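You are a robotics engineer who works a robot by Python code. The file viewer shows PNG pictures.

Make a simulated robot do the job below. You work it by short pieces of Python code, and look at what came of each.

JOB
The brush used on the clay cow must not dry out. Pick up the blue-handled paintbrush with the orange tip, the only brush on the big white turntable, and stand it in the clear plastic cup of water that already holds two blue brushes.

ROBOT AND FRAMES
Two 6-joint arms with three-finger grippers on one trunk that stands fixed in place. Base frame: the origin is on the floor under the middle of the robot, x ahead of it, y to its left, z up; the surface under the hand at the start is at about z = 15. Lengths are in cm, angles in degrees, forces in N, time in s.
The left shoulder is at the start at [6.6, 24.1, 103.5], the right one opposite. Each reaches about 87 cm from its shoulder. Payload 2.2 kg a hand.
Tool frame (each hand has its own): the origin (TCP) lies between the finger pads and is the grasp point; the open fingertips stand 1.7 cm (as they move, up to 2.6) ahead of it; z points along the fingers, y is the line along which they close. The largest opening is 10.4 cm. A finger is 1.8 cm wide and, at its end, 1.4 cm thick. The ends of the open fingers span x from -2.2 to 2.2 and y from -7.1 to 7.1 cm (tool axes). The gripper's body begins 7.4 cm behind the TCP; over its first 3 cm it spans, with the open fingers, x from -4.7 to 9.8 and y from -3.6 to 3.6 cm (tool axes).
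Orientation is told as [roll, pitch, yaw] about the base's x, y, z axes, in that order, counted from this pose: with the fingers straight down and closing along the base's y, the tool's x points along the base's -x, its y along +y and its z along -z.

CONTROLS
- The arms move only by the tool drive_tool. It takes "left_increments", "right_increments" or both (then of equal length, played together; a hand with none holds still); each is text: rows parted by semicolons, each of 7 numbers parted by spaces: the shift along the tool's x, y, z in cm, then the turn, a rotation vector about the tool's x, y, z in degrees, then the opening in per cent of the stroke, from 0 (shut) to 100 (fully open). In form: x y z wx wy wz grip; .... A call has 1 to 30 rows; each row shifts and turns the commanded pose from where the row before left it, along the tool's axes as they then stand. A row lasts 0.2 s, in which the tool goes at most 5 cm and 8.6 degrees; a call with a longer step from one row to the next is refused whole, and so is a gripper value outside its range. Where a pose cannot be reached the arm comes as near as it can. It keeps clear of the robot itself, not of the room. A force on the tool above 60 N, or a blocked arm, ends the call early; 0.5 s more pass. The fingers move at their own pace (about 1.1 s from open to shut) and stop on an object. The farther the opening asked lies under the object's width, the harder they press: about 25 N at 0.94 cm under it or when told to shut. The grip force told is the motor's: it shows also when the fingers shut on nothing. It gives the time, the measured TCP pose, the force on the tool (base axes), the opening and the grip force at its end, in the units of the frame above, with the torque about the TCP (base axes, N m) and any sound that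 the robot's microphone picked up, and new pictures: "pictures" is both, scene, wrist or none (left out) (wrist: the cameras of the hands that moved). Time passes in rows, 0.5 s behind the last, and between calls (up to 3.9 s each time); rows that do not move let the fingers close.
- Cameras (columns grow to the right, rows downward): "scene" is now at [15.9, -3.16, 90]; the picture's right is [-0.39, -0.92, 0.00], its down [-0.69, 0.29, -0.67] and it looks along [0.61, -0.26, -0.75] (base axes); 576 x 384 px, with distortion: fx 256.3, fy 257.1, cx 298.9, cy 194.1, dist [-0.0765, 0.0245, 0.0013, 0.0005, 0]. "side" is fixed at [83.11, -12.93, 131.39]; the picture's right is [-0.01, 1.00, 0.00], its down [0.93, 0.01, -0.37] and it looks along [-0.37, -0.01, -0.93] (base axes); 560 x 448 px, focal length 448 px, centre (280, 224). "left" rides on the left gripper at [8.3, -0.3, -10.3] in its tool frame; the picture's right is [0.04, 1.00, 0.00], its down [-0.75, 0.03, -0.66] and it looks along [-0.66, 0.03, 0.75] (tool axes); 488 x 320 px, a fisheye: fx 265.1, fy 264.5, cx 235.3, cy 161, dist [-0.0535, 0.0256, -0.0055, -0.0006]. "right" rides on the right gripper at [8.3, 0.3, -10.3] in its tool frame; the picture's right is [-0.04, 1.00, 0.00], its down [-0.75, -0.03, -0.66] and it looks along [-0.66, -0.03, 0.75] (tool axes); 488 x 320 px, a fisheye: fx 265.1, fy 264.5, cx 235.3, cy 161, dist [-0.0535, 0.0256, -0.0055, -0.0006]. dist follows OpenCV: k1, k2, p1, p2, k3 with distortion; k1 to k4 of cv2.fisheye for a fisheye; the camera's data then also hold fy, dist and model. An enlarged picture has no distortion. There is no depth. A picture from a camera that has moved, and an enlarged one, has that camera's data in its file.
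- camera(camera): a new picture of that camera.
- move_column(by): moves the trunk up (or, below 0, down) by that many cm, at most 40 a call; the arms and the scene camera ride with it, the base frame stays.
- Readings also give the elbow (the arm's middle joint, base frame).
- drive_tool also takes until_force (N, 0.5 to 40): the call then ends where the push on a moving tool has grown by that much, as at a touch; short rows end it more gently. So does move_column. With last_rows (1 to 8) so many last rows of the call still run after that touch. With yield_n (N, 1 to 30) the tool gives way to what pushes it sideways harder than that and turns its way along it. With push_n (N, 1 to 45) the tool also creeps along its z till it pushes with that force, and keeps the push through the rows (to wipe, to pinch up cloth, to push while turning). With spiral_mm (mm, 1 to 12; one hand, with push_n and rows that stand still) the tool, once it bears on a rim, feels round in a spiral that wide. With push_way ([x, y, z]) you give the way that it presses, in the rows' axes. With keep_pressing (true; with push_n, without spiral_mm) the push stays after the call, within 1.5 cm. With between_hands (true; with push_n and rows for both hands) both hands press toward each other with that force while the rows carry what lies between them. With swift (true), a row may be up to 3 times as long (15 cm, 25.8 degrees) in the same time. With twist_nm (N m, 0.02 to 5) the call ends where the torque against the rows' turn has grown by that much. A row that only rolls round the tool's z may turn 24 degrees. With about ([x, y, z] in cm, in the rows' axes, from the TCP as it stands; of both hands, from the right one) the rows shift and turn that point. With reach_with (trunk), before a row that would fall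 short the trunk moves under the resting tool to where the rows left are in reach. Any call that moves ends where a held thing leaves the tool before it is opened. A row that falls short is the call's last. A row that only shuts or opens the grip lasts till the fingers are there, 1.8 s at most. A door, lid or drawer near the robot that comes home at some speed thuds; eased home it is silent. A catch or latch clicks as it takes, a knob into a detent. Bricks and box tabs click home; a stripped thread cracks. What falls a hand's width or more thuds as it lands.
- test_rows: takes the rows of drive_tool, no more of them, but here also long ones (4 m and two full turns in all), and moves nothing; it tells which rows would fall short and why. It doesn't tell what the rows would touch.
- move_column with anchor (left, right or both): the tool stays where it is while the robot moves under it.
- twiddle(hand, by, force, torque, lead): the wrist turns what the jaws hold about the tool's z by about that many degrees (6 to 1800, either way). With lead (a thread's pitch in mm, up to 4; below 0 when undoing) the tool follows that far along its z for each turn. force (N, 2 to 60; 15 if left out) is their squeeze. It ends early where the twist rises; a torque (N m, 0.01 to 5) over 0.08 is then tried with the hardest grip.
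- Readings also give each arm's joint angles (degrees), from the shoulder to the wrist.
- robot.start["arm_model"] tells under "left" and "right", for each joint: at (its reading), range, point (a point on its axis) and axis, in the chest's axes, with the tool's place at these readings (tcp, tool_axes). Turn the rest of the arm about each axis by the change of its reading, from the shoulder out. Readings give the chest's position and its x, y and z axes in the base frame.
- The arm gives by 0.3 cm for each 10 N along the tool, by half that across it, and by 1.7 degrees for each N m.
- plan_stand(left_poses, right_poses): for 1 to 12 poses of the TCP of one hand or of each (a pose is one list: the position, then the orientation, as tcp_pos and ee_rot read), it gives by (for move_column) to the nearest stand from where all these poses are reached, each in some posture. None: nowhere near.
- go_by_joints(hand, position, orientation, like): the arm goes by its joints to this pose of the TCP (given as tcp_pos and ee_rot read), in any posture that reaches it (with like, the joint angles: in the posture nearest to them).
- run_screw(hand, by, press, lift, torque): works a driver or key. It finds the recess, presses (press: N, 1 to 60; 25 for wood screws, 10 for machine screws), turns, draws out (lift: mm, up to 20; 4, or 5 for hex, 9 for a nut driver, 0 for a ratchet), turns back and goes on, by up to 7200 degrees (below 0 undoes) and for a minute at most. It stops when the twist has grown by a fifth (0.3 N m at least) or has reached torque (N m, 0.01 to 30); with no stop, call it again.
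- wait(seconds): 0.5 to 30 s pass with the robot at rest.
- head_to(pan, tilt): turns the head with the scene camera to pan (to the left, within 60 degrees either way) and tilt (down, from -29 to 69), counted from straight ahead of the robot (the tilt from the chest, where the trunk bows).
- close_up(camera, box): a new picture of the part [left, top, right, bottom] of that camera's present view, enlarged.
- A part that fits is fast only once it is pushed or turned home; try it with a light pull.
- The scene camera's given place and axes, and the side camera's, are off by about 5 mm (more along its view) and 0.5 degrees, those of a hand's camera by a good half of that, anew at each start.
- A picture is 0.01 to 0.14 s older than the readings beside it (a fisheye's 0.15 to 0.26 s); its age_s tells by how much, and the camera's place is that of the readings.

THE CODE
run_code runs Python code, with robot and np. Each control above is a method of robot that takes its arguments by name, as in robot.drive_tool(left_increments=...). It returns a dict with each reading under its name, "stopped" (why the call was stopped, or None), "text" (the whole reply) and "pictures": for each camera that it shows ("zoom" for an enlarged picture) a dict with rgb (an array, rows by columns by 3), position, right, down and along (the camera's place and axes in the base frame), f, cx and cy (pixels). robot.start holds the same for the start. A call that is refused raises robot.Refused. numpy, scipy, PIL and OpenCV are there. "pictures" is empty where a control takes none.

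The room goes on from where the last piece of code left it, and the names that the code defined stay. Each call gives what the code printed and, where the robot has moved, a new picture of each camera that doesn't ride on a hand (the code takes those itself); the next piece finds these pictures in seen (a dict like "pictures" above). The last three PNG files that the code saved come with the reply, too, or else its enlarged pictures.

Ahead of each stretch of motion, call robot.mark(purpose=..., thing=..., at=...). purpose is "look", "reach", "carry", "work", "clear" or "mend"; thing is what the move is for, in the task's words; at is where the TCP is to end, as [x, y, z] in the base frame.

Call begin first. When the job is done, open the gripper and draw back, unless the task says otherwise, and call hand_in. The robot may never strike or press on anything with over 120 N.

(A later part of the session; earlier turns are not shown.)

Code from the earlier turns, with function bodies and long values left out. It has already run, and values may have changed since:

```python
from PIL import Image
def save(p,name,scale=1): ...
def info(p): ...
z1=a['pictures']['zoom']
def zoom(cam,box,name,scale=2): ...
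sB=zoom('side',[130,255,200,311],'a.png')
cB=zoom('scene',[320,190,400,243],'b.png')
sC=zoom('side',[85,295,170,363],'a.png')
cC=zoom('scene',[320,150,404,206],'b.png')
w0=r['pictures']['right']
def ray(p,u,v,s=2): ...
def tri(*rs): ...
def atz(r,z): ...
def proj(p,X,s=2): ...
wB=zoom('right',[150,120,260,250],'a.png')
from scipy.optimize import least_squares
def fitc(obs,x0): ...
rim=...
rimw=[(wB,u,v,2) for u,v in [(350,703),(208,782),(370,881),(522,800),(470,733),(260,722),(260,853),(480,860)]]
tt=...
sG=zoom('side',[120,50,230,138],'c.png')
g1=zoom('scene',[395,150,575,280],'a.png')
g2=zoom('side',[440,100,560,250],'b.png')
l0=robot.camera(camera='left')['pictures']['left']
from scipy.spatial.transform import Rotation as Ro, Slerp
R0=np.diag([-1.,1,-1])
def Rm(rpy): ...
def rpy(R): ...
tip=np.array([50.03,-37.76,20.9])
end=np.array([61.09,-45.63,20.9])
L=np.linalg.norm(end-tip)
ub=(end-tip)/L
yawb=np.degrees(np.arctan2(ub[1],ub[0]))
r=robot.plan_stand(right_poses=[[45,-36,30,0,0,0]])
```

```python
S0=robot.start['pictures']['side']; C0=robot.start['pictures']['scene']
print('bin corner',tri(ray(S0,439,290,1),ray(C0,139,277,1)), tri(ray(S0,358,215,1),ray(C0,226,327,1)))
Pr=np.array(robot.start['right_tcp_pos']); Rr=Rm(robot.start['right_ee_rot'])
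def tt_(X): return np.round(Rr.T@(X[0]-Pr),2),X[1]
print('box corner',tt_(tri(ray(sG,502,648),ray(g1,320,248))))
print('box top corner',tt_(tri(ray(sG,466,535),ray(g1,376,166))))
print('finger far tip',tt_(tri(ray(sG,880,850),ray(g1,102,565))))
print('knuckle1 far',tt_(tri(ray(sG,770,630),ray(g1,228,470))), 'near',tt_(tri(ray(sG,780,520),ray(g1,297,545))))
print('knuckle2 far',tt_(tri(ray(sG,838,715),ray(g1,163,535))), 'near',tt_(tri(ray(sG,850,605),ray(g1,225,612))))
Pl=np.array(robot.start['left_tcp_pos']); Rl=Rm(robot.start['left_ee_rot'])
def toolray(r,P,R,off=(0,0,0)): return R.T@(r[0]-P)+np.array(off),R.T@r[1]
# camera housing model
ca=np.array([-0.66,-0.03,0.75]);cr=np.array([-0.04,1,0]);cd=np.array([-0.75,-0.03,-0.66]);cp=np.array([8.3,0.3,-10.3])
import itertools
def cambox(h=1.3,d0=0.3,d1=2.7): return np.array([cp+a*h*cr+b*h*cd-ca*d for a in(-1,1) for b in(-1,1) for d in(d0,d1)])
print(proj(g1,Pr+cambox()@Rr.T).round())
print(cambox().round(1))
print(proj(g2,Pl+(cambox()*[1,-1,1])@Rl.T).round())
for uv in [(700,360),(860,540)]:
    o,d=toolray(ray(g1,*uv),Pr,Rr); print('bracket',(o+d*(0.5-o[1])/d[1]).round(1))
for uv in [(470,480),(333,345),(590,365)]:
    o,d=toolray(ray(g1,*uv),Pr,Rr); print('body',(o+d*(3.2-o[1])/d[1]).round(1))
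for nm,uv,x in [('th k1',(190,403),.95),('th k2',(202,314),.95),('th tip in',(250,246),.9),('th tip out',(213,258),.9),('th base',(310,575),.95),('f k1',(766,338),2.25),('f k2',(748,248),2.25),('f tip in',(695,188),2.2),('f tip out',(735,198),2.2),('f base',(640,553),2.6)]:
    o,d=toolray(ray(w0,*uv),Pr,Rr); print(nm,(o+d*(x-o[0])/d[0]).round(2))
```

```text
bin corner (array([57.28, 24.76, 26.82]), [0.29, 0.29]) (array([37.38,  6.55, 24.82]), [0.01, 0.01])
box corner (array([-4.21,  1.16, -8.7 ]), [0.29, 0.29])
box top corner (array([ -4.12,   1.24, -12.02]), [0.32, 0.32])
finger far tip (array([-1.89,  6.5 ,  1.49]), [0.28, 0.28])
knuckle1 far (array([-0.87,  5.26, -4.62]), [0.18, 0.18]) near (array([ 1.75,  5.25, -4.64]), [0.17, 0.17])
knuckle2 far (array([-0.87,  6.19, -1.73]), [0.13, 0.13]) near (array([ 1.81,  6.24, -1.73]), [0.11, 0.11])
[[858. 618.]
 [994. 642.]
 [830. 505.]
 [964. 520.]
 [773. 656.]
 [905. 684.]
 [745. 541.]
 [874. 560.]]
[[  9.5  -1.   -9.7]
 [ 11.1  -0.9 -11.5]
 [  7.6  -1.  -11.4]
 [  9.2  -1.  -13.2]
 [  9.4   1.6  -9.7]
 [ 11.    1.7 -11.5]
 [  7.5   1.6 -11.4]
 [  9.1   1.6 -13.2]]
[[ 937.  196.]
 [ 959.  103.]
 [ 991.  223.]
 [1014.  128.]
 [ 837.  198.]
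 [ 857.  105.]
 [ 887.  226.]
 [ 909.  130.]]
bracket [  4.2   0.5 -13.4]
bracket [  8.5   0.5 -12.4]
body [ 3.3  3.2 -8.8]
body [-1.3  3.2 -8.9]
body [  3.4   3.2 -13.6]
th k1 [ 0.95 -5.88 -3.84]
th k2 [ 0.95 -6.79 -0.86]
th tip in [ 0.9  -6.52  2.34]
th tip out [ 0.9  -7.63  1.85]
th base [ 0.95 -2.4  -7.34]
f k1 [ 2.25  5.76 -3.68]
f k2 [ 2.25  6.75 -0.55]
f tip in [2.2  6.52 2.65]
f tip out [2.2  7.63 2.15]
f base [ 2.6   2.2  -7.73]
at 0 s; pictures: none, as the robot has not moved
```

```python
def rows_from(poses,grips):
    out=[]
    for (P0,Ra),(P1,Rb),g in zip(poses[:-1],poses[1:],grips):
        d=Ra.T@(P1-P0); w=Ro.from_matrix(Ra.T@Rb).as_rotvec(degrees=True)
        out.append(' '.join('%.3f'%x for x in list(d)+list(w))+' %.1f'%g)
    return '; '.join(out)
def ease(n): 
    t=np.linspace(0,1,n+1); return t*t*(3-2*t)
def line(P0,Ra,P1,Rb,n):
    sl=Slerp([0,1],Ro.from_matrix([Ra,Rb]))
    return [(P0+(np.array(P1)-P0)*s,sl(min(1,s)).as_matrix()) for s in ease(n)]
def pose(r): return np.array(r['right_tcp_pos'],float),Rm(r['right_ee_rot'])
Rg=Rm([0,0,yawb]); G=end-ub*1.8; print(G)
for z in (57,46.1,45,44):
    t=robot.test_rows(right_increments=rows_from(line(Pr,Rr,[G[0],G[1],z],Rg,14),np.linspace(100,28,14))); print(z,t['text'])
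```

```text
[ 59.62340058 -44.5864071   20.9       ]
57 every row is in reach
46.1 right hand would fall short: row 13, 14 (row 13: the arm is stretched; short by 0.5 cm and 0.0 degrees; the last pose is in reach with the trunk moved by -10.0 cm; with reach_with the robot looks for a place from which the rows are in reach)
45 right hand would fall short: row 13, 14 (row 13: the arm is stretched; short by 1.1 cm and 1.0 degrees; the last pose is in reach with the trunk moved by -10.0 cm; with reach_with the robot looks for a place from which the rows are in reach)
44 right hand would fall short: row 13, 14 (row 13: the arm is stretched; short by 1.4 cm and 1.0 degrees; the last pose is in reach with the trunk moved by -10.0 cm; with reach_with the robot looks for a place from which the rows are in reach)
at 0 s; pictures: scene, side
```

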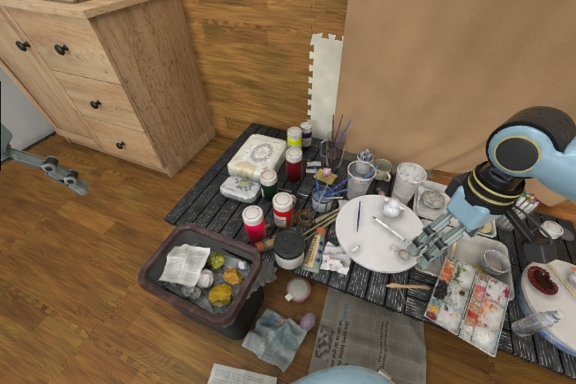

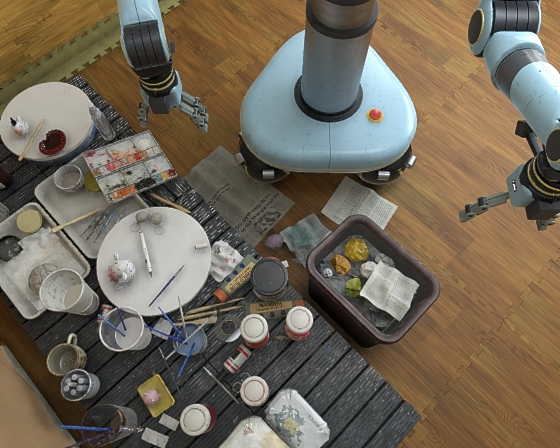

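```python
Rg=Rm([0,-2,yawb]); G=end-ub*2.2; Pg=G-Rg[:,2]*2.25; print(Pg)
robot.mark(purpose='reach',thing='blue-handled paintbrush with the orange tip',at=[float(x) for x in Pg])
n=14
r1=robot.drive_tool(right_increments=rows_from(line(Pr,Rr,[Pg[0],Pg[1],56.5],Rg,n),np.clip(np.linspace(95,5,n),20,100)),pictures='wrist')
print(r1['text'])
w1=r1['pictures']['right']; save(w1,'a.png',2)
w1z=zoom('right',[170,60,300,190],'b.png')
```

```text
[ 59.23351012 -44.30897149  23.14862936]
t: 3.3
left_tcp_pos: [53.12, 24.1, 62.72]
left_ee_rot: [0.0, 0.0, 0.0]
left_ft_force: [0.4, 0.1, -0.2]
left_moment: [-0.02, 0.01, 0.01]
left_opening: 10.38
left_gripper_force: 0.1
left_joint angles: [33.8, 0.1, 0.0, 91.8, 0.1, -115.2, 0.1]
left_elbow: [22.85, 23.89, 73.28]
right_tcp_pos: [59.09, -44.16, 56.32]
right_ee_rot: [0.1, -1.9, -35.4]
right_ft_force: [-0.3, 0.3, 0.3]
right_moment: [0.03, 0.02, 0.03]
right_opening: 2.05
right_gripper_force: 0.0
right_joint angles: [45.2, 21.2, 0.0, 56.3, 16.6, -91.1, 23.7]
right_elbow: [27.58, -36.26, 79.04]
right joints allow a turn about the tool's z of: [140.0, -190.0]
trunk travel left (down, up): [-23.0, 51.2]
chest position: [4.72, 0.02, 103.87]
chest axes: [[0.9836, 0.0, -0.1802], [0.0, 1.0, 0.0001], [0.1802, -0.0001, 0.9836]]
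head pan, tilt: [-22.9, 48.3]
at 3 s; pictures: scene, side, a.png, b.png
```

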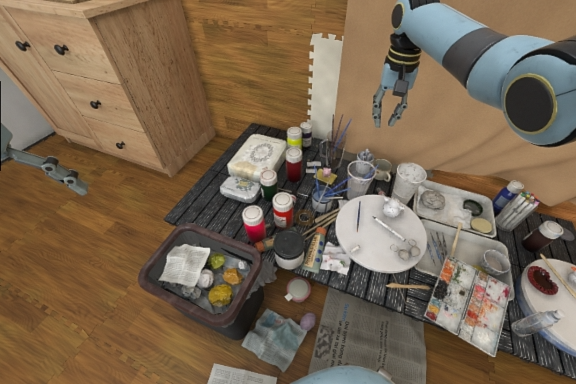

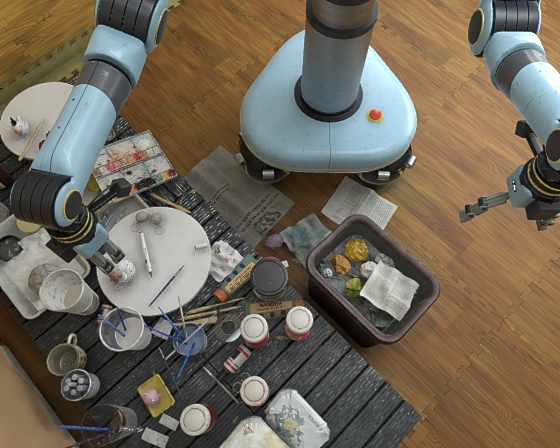

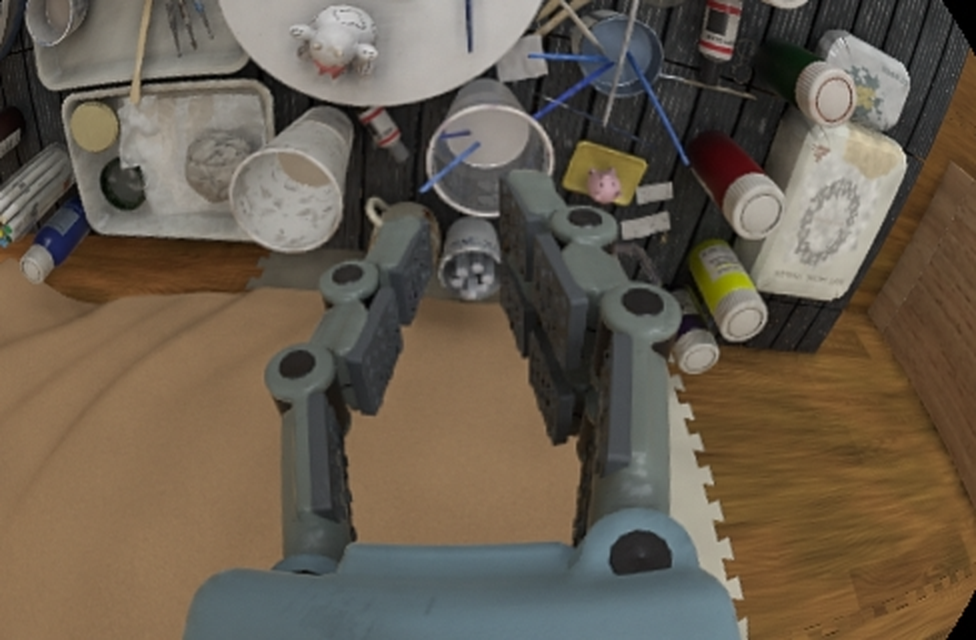

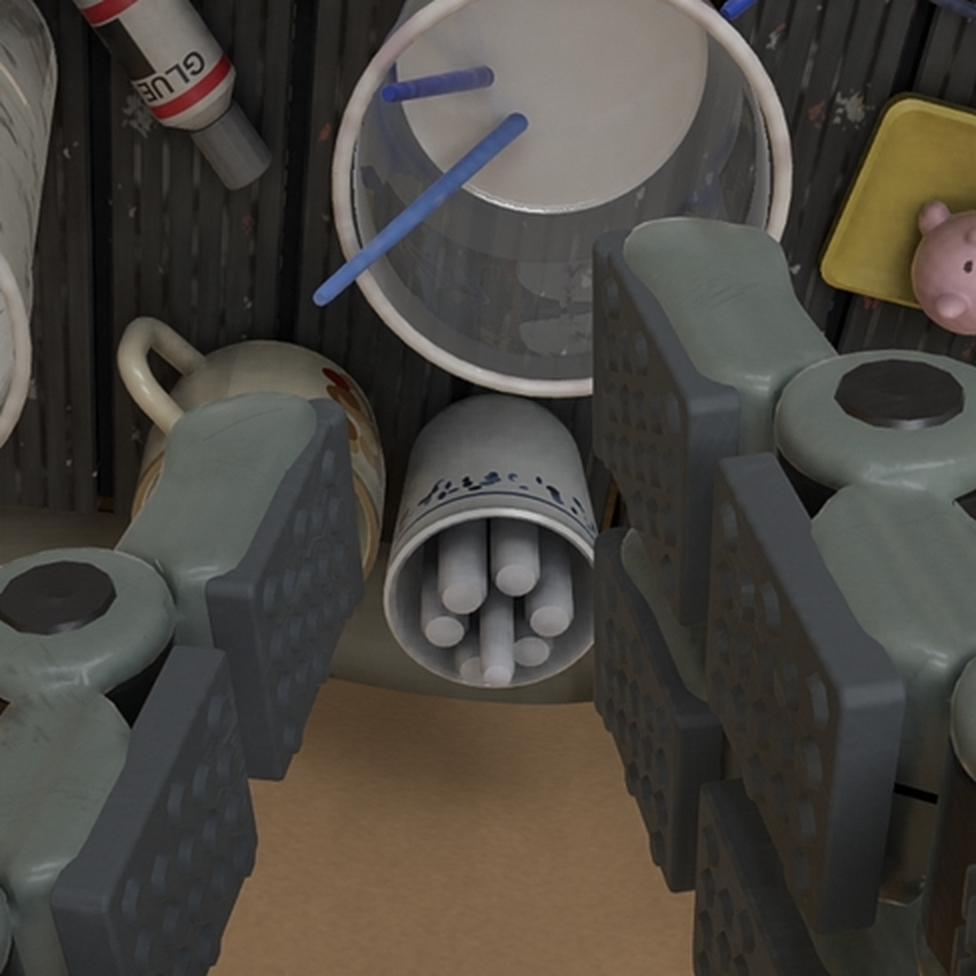

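```python
P1,R1=pose(r1)
for nm,uv,x in [('th k1',(296,364),1.0),('th k1 out',(265,375),1.0),('th k2',(346,273),1.0),('th k2 out',(320,283),1.0),('th tip in',(426,216),.9),('th tip out',(386,220),.9),('f k1',(641,301),2.3),('f k1 out',(682,312),2.3),('f k2',(584,217),2.3),('f k2 out',(617,226),2.3),('f tip in',(501,174),2.2),('f tip out',(551,176),2.2),('f base',(640,553),2.6)]:
    o,d=toolray(ray(w1,*uv),P1,R1); print(nm,(o+d*(x-o[0])/d[0]).round(2),(o+d*(x+.4-o[0])/d[0]).round(2))
h1=zoom('scene',[355,60,460,130],'a.png'); h2=zoom('side',[55,215,135,279],'b.png')
print(proj(w1,[end,[62.5,-41.37,27.83],[66.9,-43.97,28.05],[63.32,-50.07,30.07],[65.29,-53.55,31.69]]))
w1y=zoom('right',[200,0,310,110],'c.png')
print(proj(w1y,[end,[62.5,-41.37,27.83],[66.9,-43.97,28.05],[63.32,-50.07,30.07],[65.29,-53.55,31.69]]))
```

```text
th k1 [ 1.   -3.65 -3.02] [ 1.4  -3.44 -3.42]
th k1 out [ 1.   -4.28 -3.34] [ 1.4  -4.04 -3.72]
th k2 [ 1.   -3.13  0.17] [ 1.4  -2.95 -0.4 ]
th k2 out [ 1.   -3.74 -0.21] [ 1.4  -3.52 -0.76]
th tip in [ 0.9  -1.31  3.04] [ 1.3  -1.23  2.32]
th tip out [ 0.9  -2.48  2.92] [ 1.3  -2.34  2.21]
f k1 [ 2.3   3.26 -2.87] [ 2.7   3.07 -3.37]
f k1 out [ 2.3   4.01 -3.23] [ 2.7   3.76 -3.7 ]
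f k2 [2.3  2.7  0.31] [ 2.7   2.54 -0.39]
f k2 out [ 2.3   3.42 -0.1 ] [ 2.7   3.21 -0.77]
f tip in [2.2  0.87 2.99] [2.6  0.83 2.12]
f tip out [2.2  2.24 2.81] [2.6  2.12 1.96]
f base [ 2.6   2.07 -7.99] [ 3.    1.94 -8.15]
[[470.58898436  57.82053833]
 [528.72315494  61.81642253]
 [534.14554393 124.07851374]
 [441.69099835 143.62521544]
 [421.32167324 196.76946674]]
[[321.15870453 334.99698017]
 [539.52718534 348.05911369]
 [549.90678749 613.64482299]
 [218.76429439 694.11580749]
 [150.22396243 892.11462339]]
at 3 s; pictures: a.png, b.png, c.png
```

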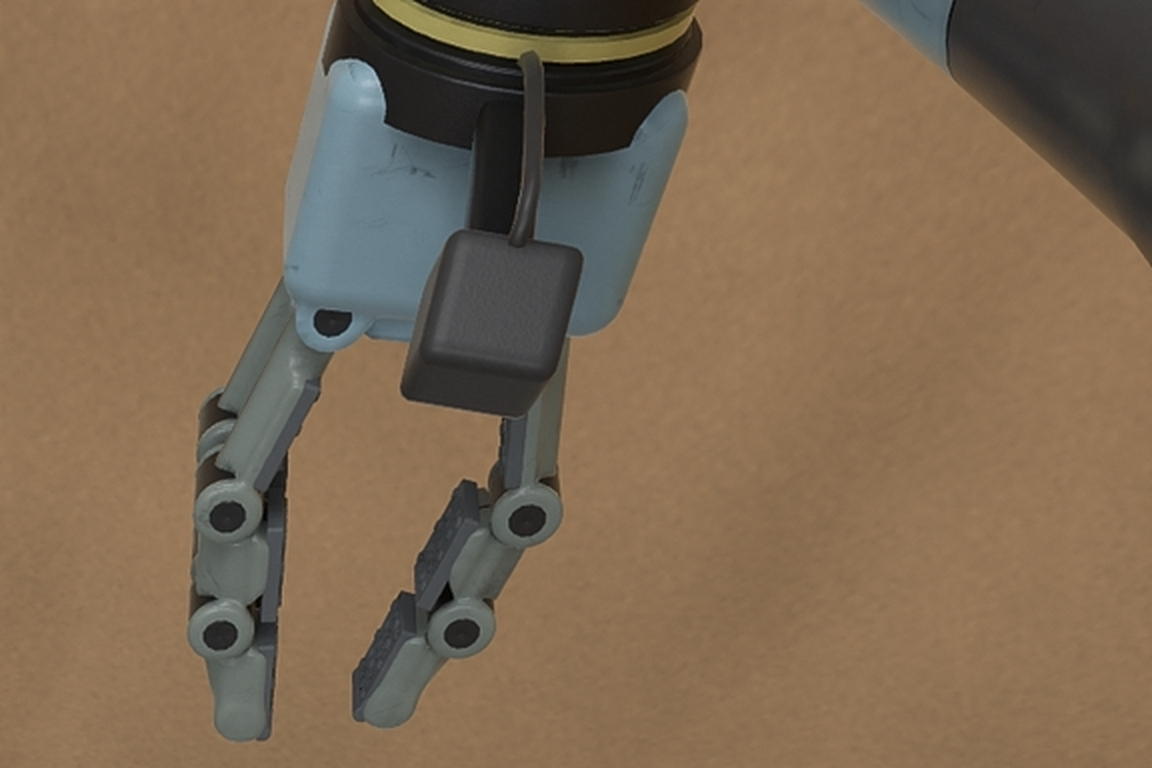

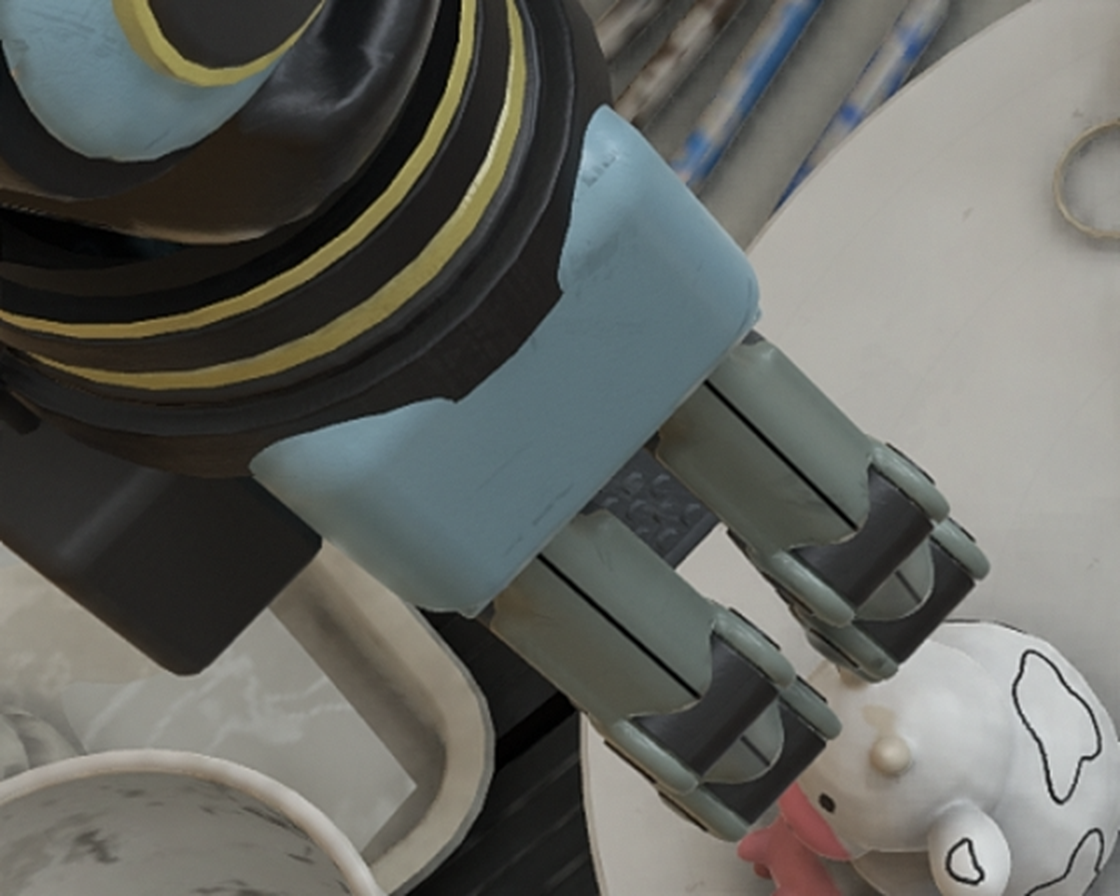

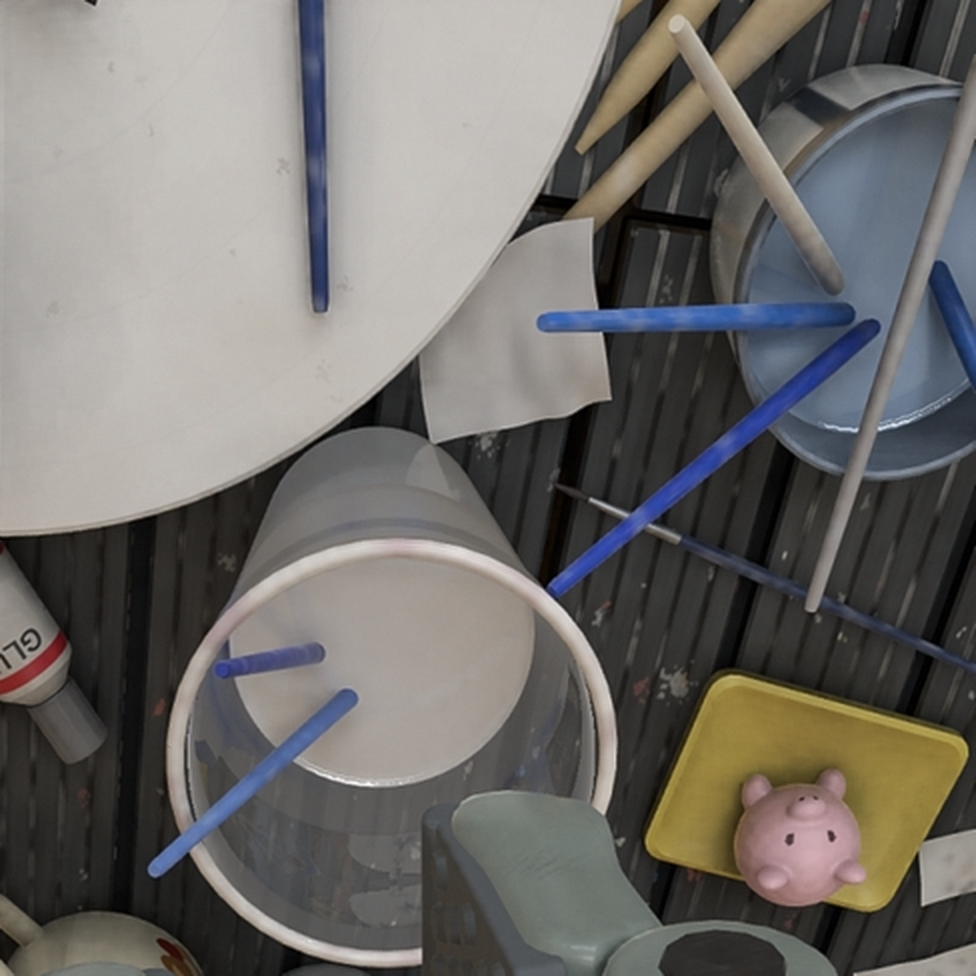

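```python
r2=robot.move_column(by=-23.0)
print(r2['text'])
P2,R2=pose(r2)
w2=robot.camera(camera='right')['pictures']['right']; save(w2,'a.png',2)
w2y=zoom('right',[170,0,310,140],'b.png')
h3=zoom('scene',[330,70,450,190],'c.png')
print(proj(w2y,[end,[62.5,-41.37,27.83],[66.9,-43.97,28.05],[63.32,-50.07,30.07],[65.29,-53.55,31.69]]))
```

```text
t: 6.8
left_tcp_pos: [46.51, 24.01, 28.63]
left_ee_rot: [-3.8, 15.8, -1.0]
left_ft_force: [0.5, 0.4, 33.2]
left_moment: [-2.08, -0.16, 0.19]
left_opening: 10.55
left_gripper_force: 3.2
left_joint angles: [34.2, 1.9, 0.0, 94.6, 5.9, -116.5, 1.0]
left_elbow: [20.66, 25.13, 46.16]
right_tcp_pos: [59.08, -44.19, 33.43]
right_ee_rot: [0.1, -1.7, -35.2]
right_ft_force: [-0.5, -0.7, -0.6]
right_moment: [-0.02, 0.01, 0.0]
right_opening: 2.05
right_gripper_force: 0.1
right_joint angles: [47.8, 27.0, 0.0, 78.7, 24.9, -98.0, 30.0]
right_elbow: [27.1, -39.69, 52.08]
trunk travel left (down, up): [0.0, 74.2]
chest position: [12.19, 0.02, 80.83]
chest axes: [[0.8821, 0.0004, -0.4711], [0.0, 1.0, 0.0009], [0.4711, -0.0008, 0.8821]]
head pan, tilt: [-22.9, 48.3]
the left hand was carried 6.6 cm aside
[[ 456.4716009   650.24023915]
 [ 805.98874098  795.84566457]
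 [ 794.87515273 1109.55400645]
 [ 303.4668003  1257.44469746]
 [ 207.13394482 1506.24701625]]
at 7 s; pictures: scene, side, a.png, b.png, c.png
```

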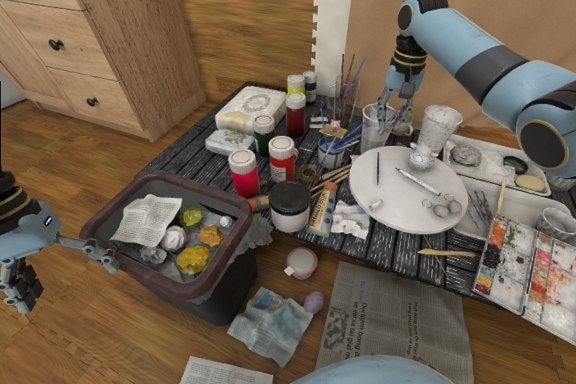

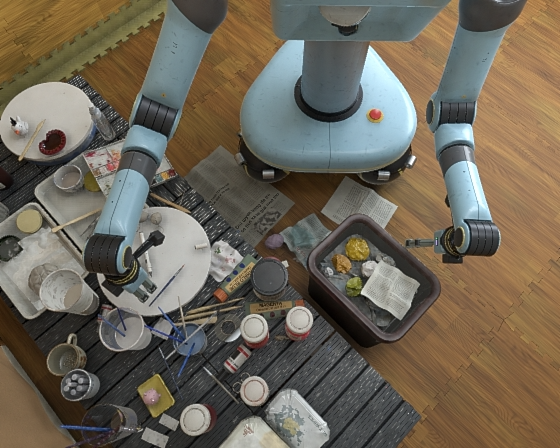

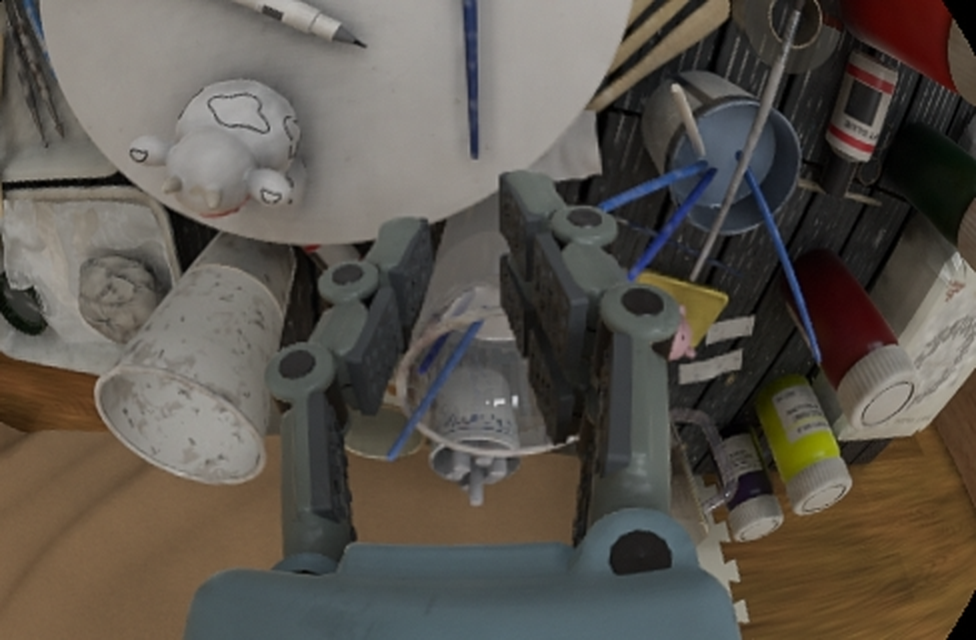

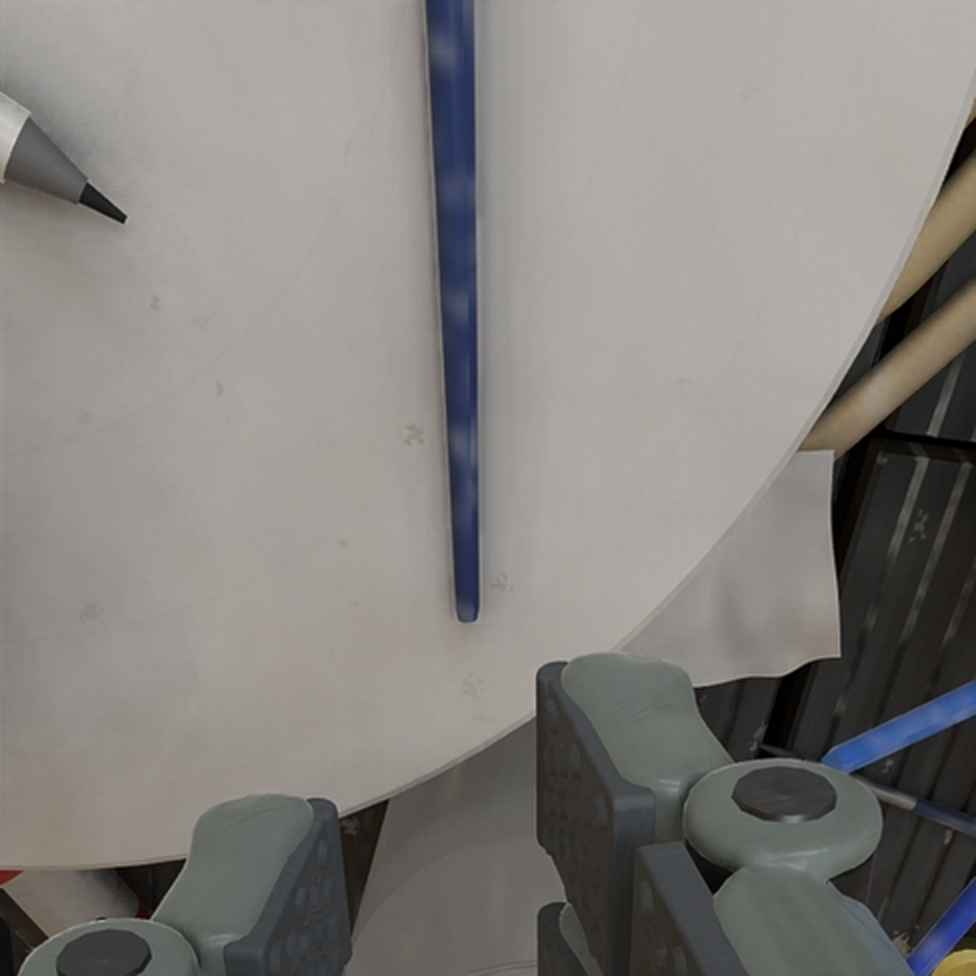

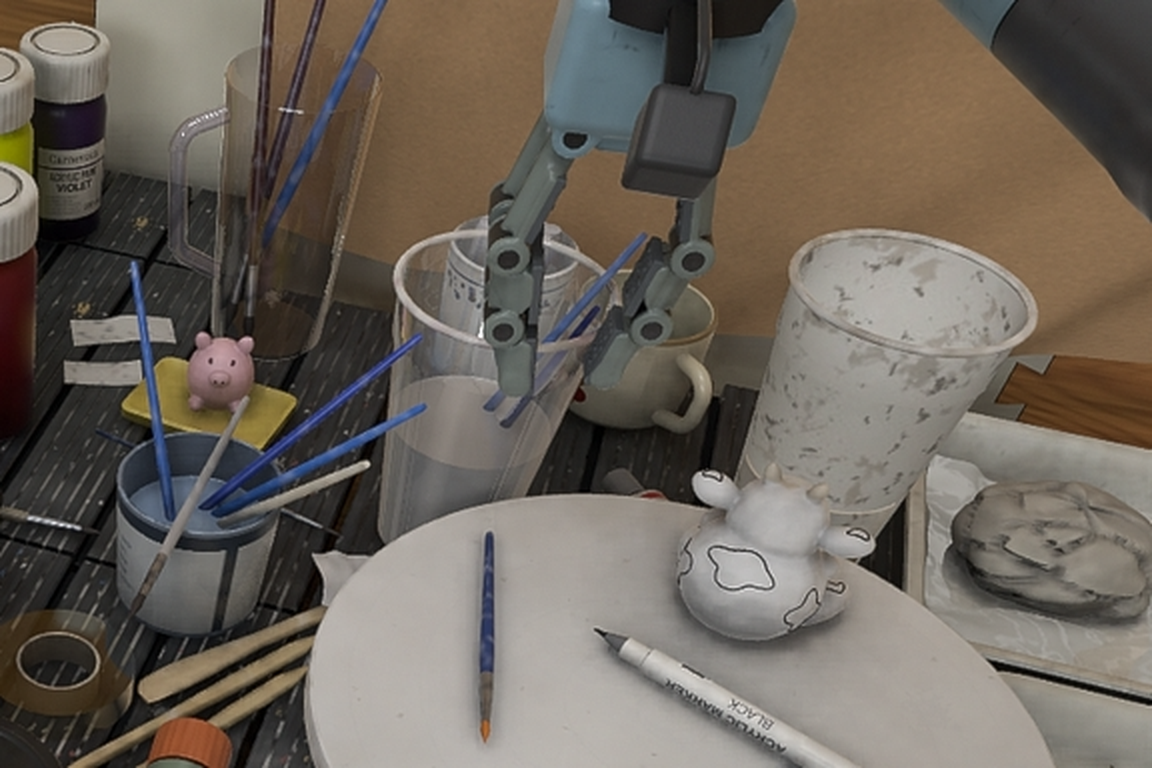

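```python
k1=zoom('scene',[0,160,200,330],'a.png'); k2=zoom('side',[300,190,510,358],'b.png')
PL=np.array(r2['left_tcp_pos']); RL=Rm(r2['left_ee_rot'])
for dz,pt in ((8,15),(8,8),(8,4),(10,0),(10,-4)):
    t=robot.test_rows(left_increments=rows_from(line(PL,RL,PL+[0,0,dz],Rm([-3.8,pt,-1]),6),[100]*6)); print(dz,pt,t['text'])
d=np.abs(seen['side']['rgb'].astype(int)-S0['rgb'].astype(int)).sum(2)
Image.fromarray(np.clip(d*2,0,255).astype('uint8')).resize((1120,896)).save('c.png')
```

```text
8 15 left hand would fall short: row 1, 2, 3, 4, 5, 6 (row 1: joint 5 at its end (1 is at the shoulder); short by 0.5 cm and 0.0 degrees; the last pose is in reach with the trunk moved by 10.0 cm; with reach_with the robot looks for a place from which the rows are in reach)
8 8 left hand would fall short: row 1, 2, 3, 4, 5 (row 1: joint 5 at its end (1 is at the shoulder); short by 0.4 cm and 0.0 degrees; the last pose is in reach with the trunk moved by 5.0 cm; with reach_with the robot looks for a place from which the rows are in reach)
8 4 left hand would fall short: row 2, 3, 4, 6 (row 2: joint 5 at its end (1 is at the shoulder); short by 1.7 cm and 2.0 degrees; the last pose is in reach with the trunk moved by 5.0 cm; with reach_with the robot looks for a place from which the rows are in reach)
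10 0 left hand would fall short: row 2, 3, 4, 6 (row 2: joint 5 at its end (1 is at the shoulder); short by 2.1 cm and 3.0 degrees; the last pose is in reach with the trunk moved by 5.0 cm; with reach_with the robot looks for a place from which the rows are in reach)
10 -4 left hand would fall short: row 2 (row 2: joint 5 at its end (1 is at the shoulder); short by 1.2 cm and 1.0 degrees; the last pose is in reach with the trunk moved by 5.0 cm; with reach_with the robot looks for a place from which the rows are in reach)
at 7 s; pictures: scene, side, a.png, b.png, c.png
```

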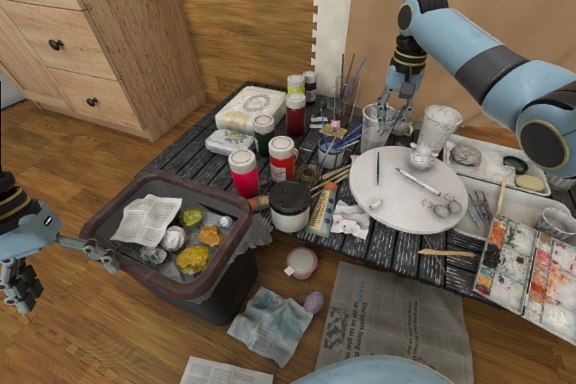

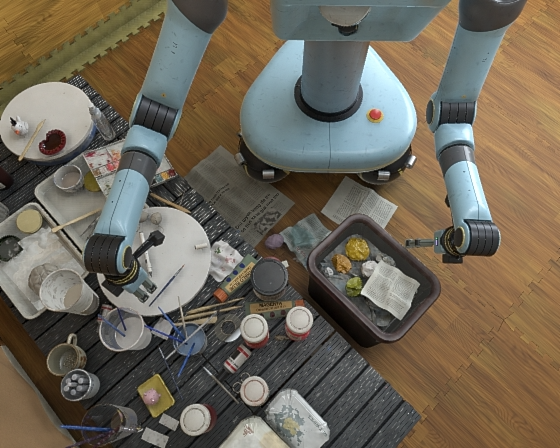

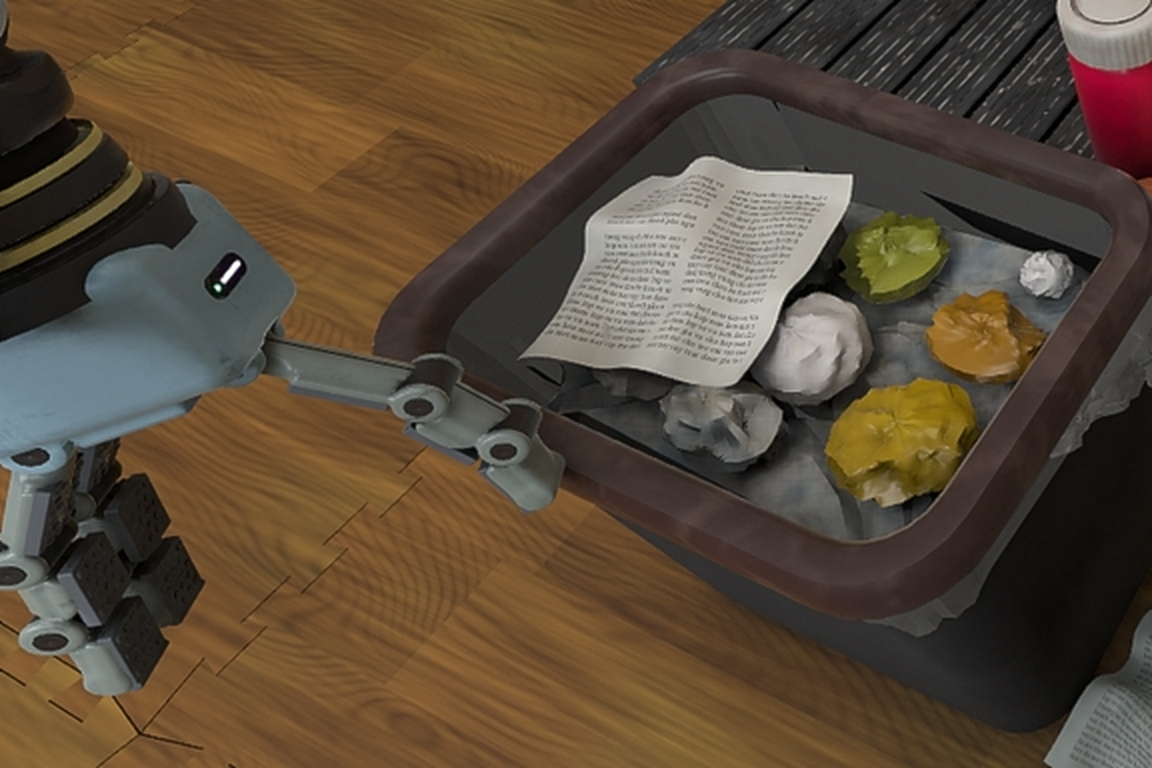

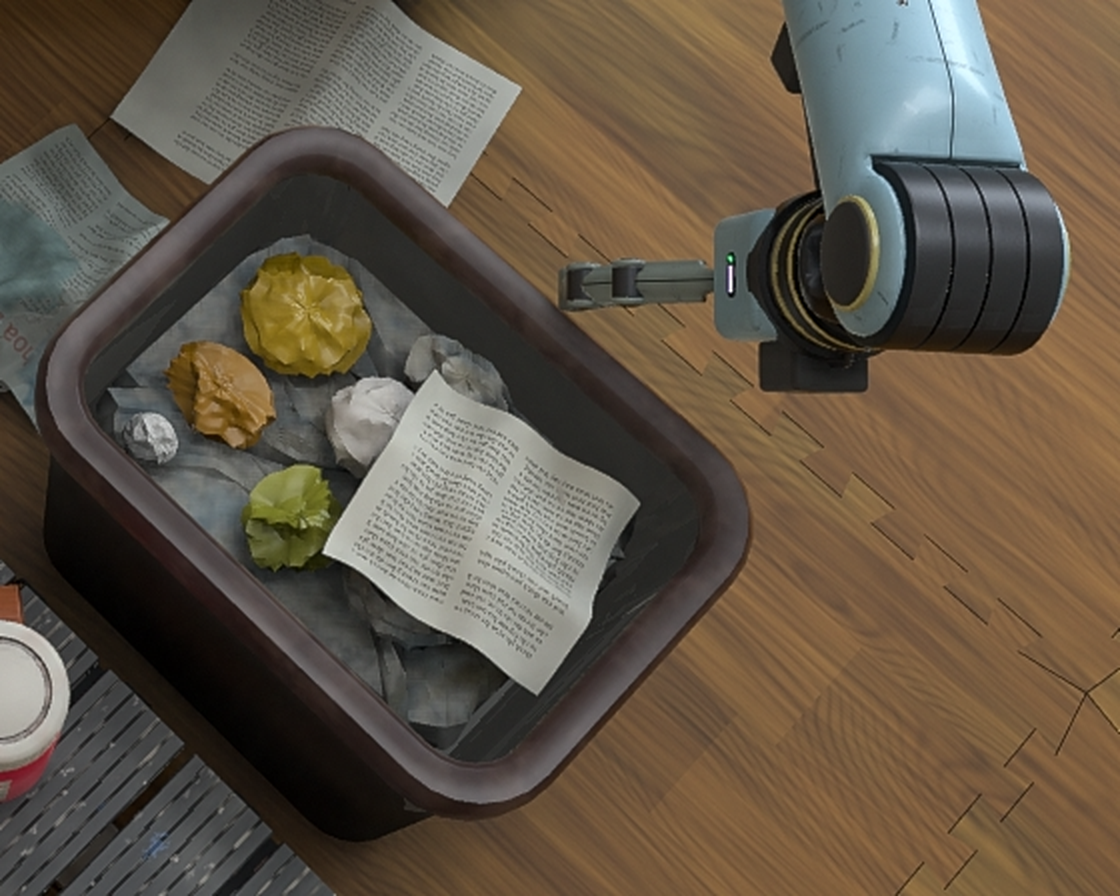

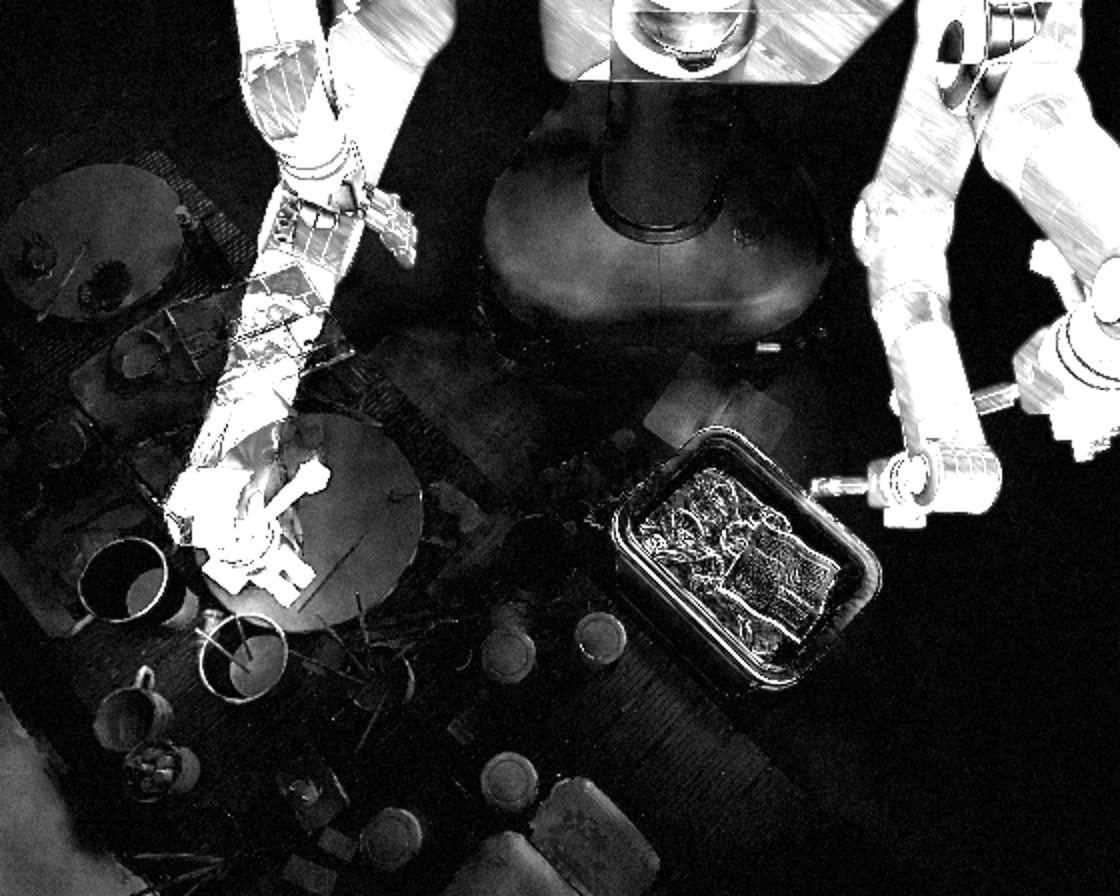

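```python
tgt=PL+[1.0,2.0,12]
rows=rows_from(line(PL,RL,tgt,Rm([-3.8,-17,-1]),7),[100]*7)
t=robot.test_rows(left_increments=rows); print(t['text'])
if 'every row' in t['text']:
    robot.mark(purpose='mend',thing='idle left hand off the waste bin rim',at=[float(x) for x in tgt])
    r3=robot.drive_tool(left_increments=rows); print(r3['text'])
    s=robot.camera(camera='side')['pictures']['side']
    d=np.abs(s['rgb'].astype(int)-S0['rgb'].astype(int)).sum(2)
    Image.fromarray(np.clip(d*2,0,255).astype('uint8')).resize((1120,896)).save('c.png')
```

```text
every row is in reach
t: 8.5
left_tcp_pos: [47.41, 25.53, 39.29]
left_ee_rot: [-0.2, -15.9, -2.0]
left_ft_force: [-0.2, 0.0, 0.2]
left_moment: [0.01, 0.01, -0.02]
left_opening: 10.43
left_gripper_force: 0.1
left_joint angles: [21.7, 5.3, 0.0, 128.6, 5.8, -105.9, 1.8]
left_elbow: [13.48, 27.32, 45.6]
right_tcp_pos: [59.13, -44.15, 33.39]
right_ee_rot: [0.0, -1.6, -35.2]
right_ft_force: [0.1, -0.4, 1.1]
right_moment: [0.01, -0.02, 0.02]
right_opening: 2.05
right_gripper_force: 0.0
right_joint angles: [47.8, 27.1, 0.0, 78.8, 24.9, -98.2, 30.0]
right_elbow: [27.1, -39.69, 52.08]
left joints allow a turn about the tool's z of: [170.0, -170.0]
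trunk travel left (down, up): [0.0, 74.2]
chest position: [12.41, 0.01, 80.82]
chest axes: [[0.8809, 0.0, -0.4734], [0.0, 1.0, 0.0001], [0.4734, -0.0001, 0.8809]]
head pan, tilt: [-22.9, 48.3]
at 9 s; pictures: scene, side, c.png
```

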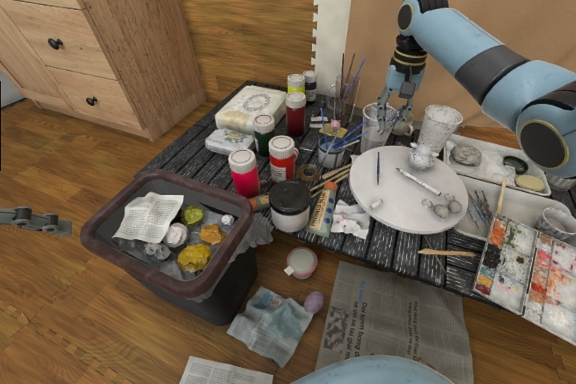

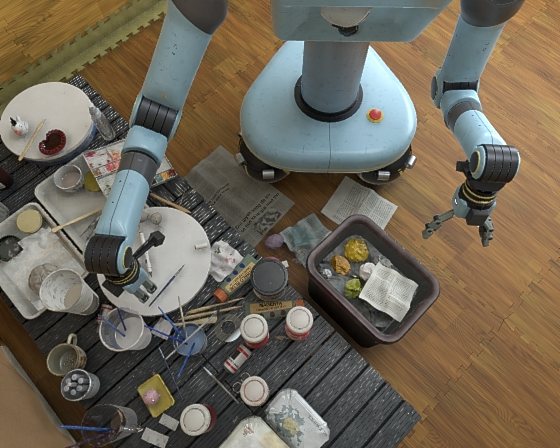

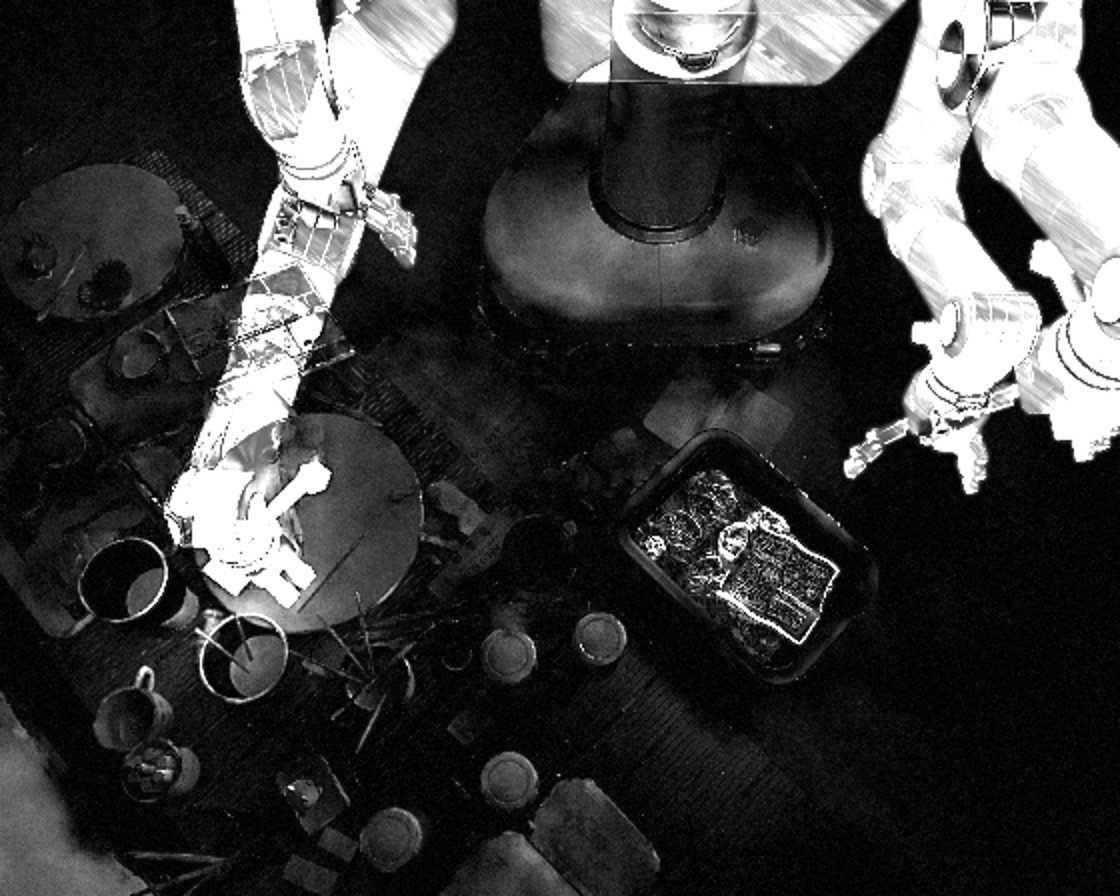

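```python
cams={'side':0,'scene':1,'wrist':2}
V={'sB':(sB,0),'sC':(sC,0),'cB':(cB,1),'cC':(cC,1),'wB':(wB,2),'w1y':(w1y,2),'w2y':(w2y,2),'h3':(h3,1),'h1':(h1,1),'w1':(w1,2)}
obs={'tip':dict(sB=(878,146),cB=(531,615),wB=(700,176),h3=(485,743)),
'end':dict(sB=(304,824),cB=(568,163),wB=(468,460),w1y=(320,311),w2y=(467,618),h3=(490,535)),
'mk':dict(sB=(347,362),cB=(742,374),wB=(430,291),w2y=(126,219),h3=(595,629)),
'n1':dict(sC=(783,405),cC=(414,376),wB=(524,757),w1y=(555,589),h3=(418,339)),
'n2':dict(sC=(968,157),cC=(414,526),wB=(596,660),w1y=(545,323),h3=(423,408)),
'n3':dict(sB=(775,663),cB=(325,110),wB=(741,603),w1y=(677,24),h3=(367,464)),
'b1':dict(sC=(174,264),cC=(798,212),wB=(180,836),w1y=(155,871),h3=(643,236)),
'b2':dict(sC=(431,170),cC=(712,346),wB=(296,746),w1y=(223,669),h3=(596,310)),
'b1w':dict(sC=(522,542),cC=(550,441),w1y=(347,699),h3=(489,406)),
'b2w':dict(sC=(536,464),cC=(578,478),w1y=(316,654),h3=(505,423))}
gobs={'fk1':dict(w1=(641,301),h1=(227,516),h3=(508,258)),'fk2':dict(w1=(584,217),h1=(220,635),h3=(505,331)),'tk1':dict(w1=(296,364),h1=(527,520),h3=(693,260)),'tk2':dict(w1=(346,273),h1=(461,634),h3=(652,331))}
TP={'w1':(P1,R1),'h1':(P1,R1),'h3':(P2,R2)}
def corr(p,c):
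    A=np.stack([p['right'],p['down'],p['along']],1); B=A@Ro.from_rotvec(c[3:],degrees=True).as_matrix()
    q=dict(p); q['position']=np.array(p['position'])+A@c[:3]; q['right'],q['down'],q['along']=B.T; return q
X0=[tri(*[ray(V[k][0],*uv) for k,uv in o.items()])[0] for o in obs.values()]
g0=[[2.3,3.3,-3],[2.3,2.8,0],[1,-3.3,-3],[1,-2.8,0]]
def res(x):
    C=x[:18].reshape(3,6); X=x[18:].reshape(-1,3); r=[]
    Q={k:corr(p,C[i]) for k,(p,i) in V.items()}
    for Xi,o in zip(X,obs.values()):
        for k,uv in o.items():
            oo,d=ray(Q[k],*uv); r+=list(np.cross(Xi-oo,d)/0.06)
    g=X[len(obs):]
    for gi,o in zip(g,gobs.values()):
        for k,uv in o.items():
            oo,d=ray(Q[k],*uv); r+=list(np.cross(TP[k][0]+TP[k][1]@gi-oo,d)/0.06)
    for a,b in((0,2),(1,3)):
        r+=[(g[a,1]+g[b,1])/.05,(g[a,2]-g[b,2])/.03,(g[a,0]-g[b,0]-1.3)/.05,(g[b,0]-1.0)/.1]
    r+=list((C/np.array([[.3,.3,.6,.3,.3,.3],[.3,.3,.6,.3,.3,.3],[.2,.2,.35,.2,.2,.2]])).ravel())
    return np.array(r)
sol=least_squares(res,np.r_[np.zeros(18),np.ravel(X0),np.ravel(g0)])
CC=sol.x[:18].reshape(3,6); XX=dict(zip(list(obs)+list(gobs),sol.x[18:].reshape(-1,3)))
print(CC.round(2),np.sqrt(np.mean(sol.fun**2)))
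for k,v in XX.items(): print(k,v.round(2))
cm={id(sC):0,id(cC):1,id(wB):2,id(z1):0,id(cB):1,id(w1y):2,id(w2y):2,id(h3):1}
rim2=rim+rimw+[(w1y,u,v,2) for u,v in[(395,547),(177,750),(606,750),(300,938),(250,600)]]
print('rim',fitc([(corr(p,CC[cm[id(p)]]),u,v,s) for p,u,v,s in rim2],[67,-50,29,4.5]))
tt2=tt+[(w2y,u,v,2) for u,v in[(100,865),(400,797),(800,447),(935,180)]]+[(h3,u,v,2) for u,v in[(570,494),(400,538),(312,650)]]
print('tt',fitc([(corr(p,CC[cm[id(p)]]),u,v,s) for p,u,v,s in tt2],[50,-47,21,14]))
```

```text
[[ 0.14  0.1   0.07  0.1   0.11 -0.06]
 [-0.66  0.15  0.58 -0.05  0.25 -0.27]
 [ 0.16  0.26  0.16  0.09  0.08  0.14]] 0.46467674523859925
tip [ 50.04 -37.38  21.12]
end [ 61.04 -45.23  20.99]
mk [ 53.76 -45.36  21.29]
n1 [ 66.88 -43.58  28.06]
n2 [ 62.5  -40.99  27.9 ]
n3 [ 59.96 -36.63  28.  ]
b1 [ 65.29 -53.07  31.67]
b2 [ 63.3  -49.6   30.06]
b1w [ 68.36 -49.97  21.85]
b2w [ 66.95 -49.93  21.78]
fk1 [ 2.33  3.27 -3.35]
fk2 [ 2.37  2.72 -0.4 ]
tk1 [ 1.03 -3.27 -3.35]
tk2 [ 1.08 -2.74 -0.39]
rim (array([ 67.69, -48.45,  28.87,   4.78]), array([ 0.01,  0.07,  0.01,  0.02,  0.04, -0.  ,  0.05,  0.02,  0.06,
        0.03,  0.03, -0.01,  0.05, -0.05, -0.02, -0.05, -0.02, -0.02,
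       -0.01,  0.02, -0.07,  0.01,  0.03, -0.1 ,  0.07, -0.06, -0.01,
       -0.02, -0.05, -0.04,  0.02]))
tt (array([ 48.6 , -45.53,  20.72,  14.63]), array([ 0.09,  0.05, -0.06, -0.01, -0.09,  0.07, -0.  ,  0.02,  0.01,
        0.08, -0.11, -0.03, -0.03, -0.05, -0.07,  0.11,  0.11,  0.01,
        0.02, -0.08, -0.02]))
at 9 s; pictures: none, as the robot has not moved
```

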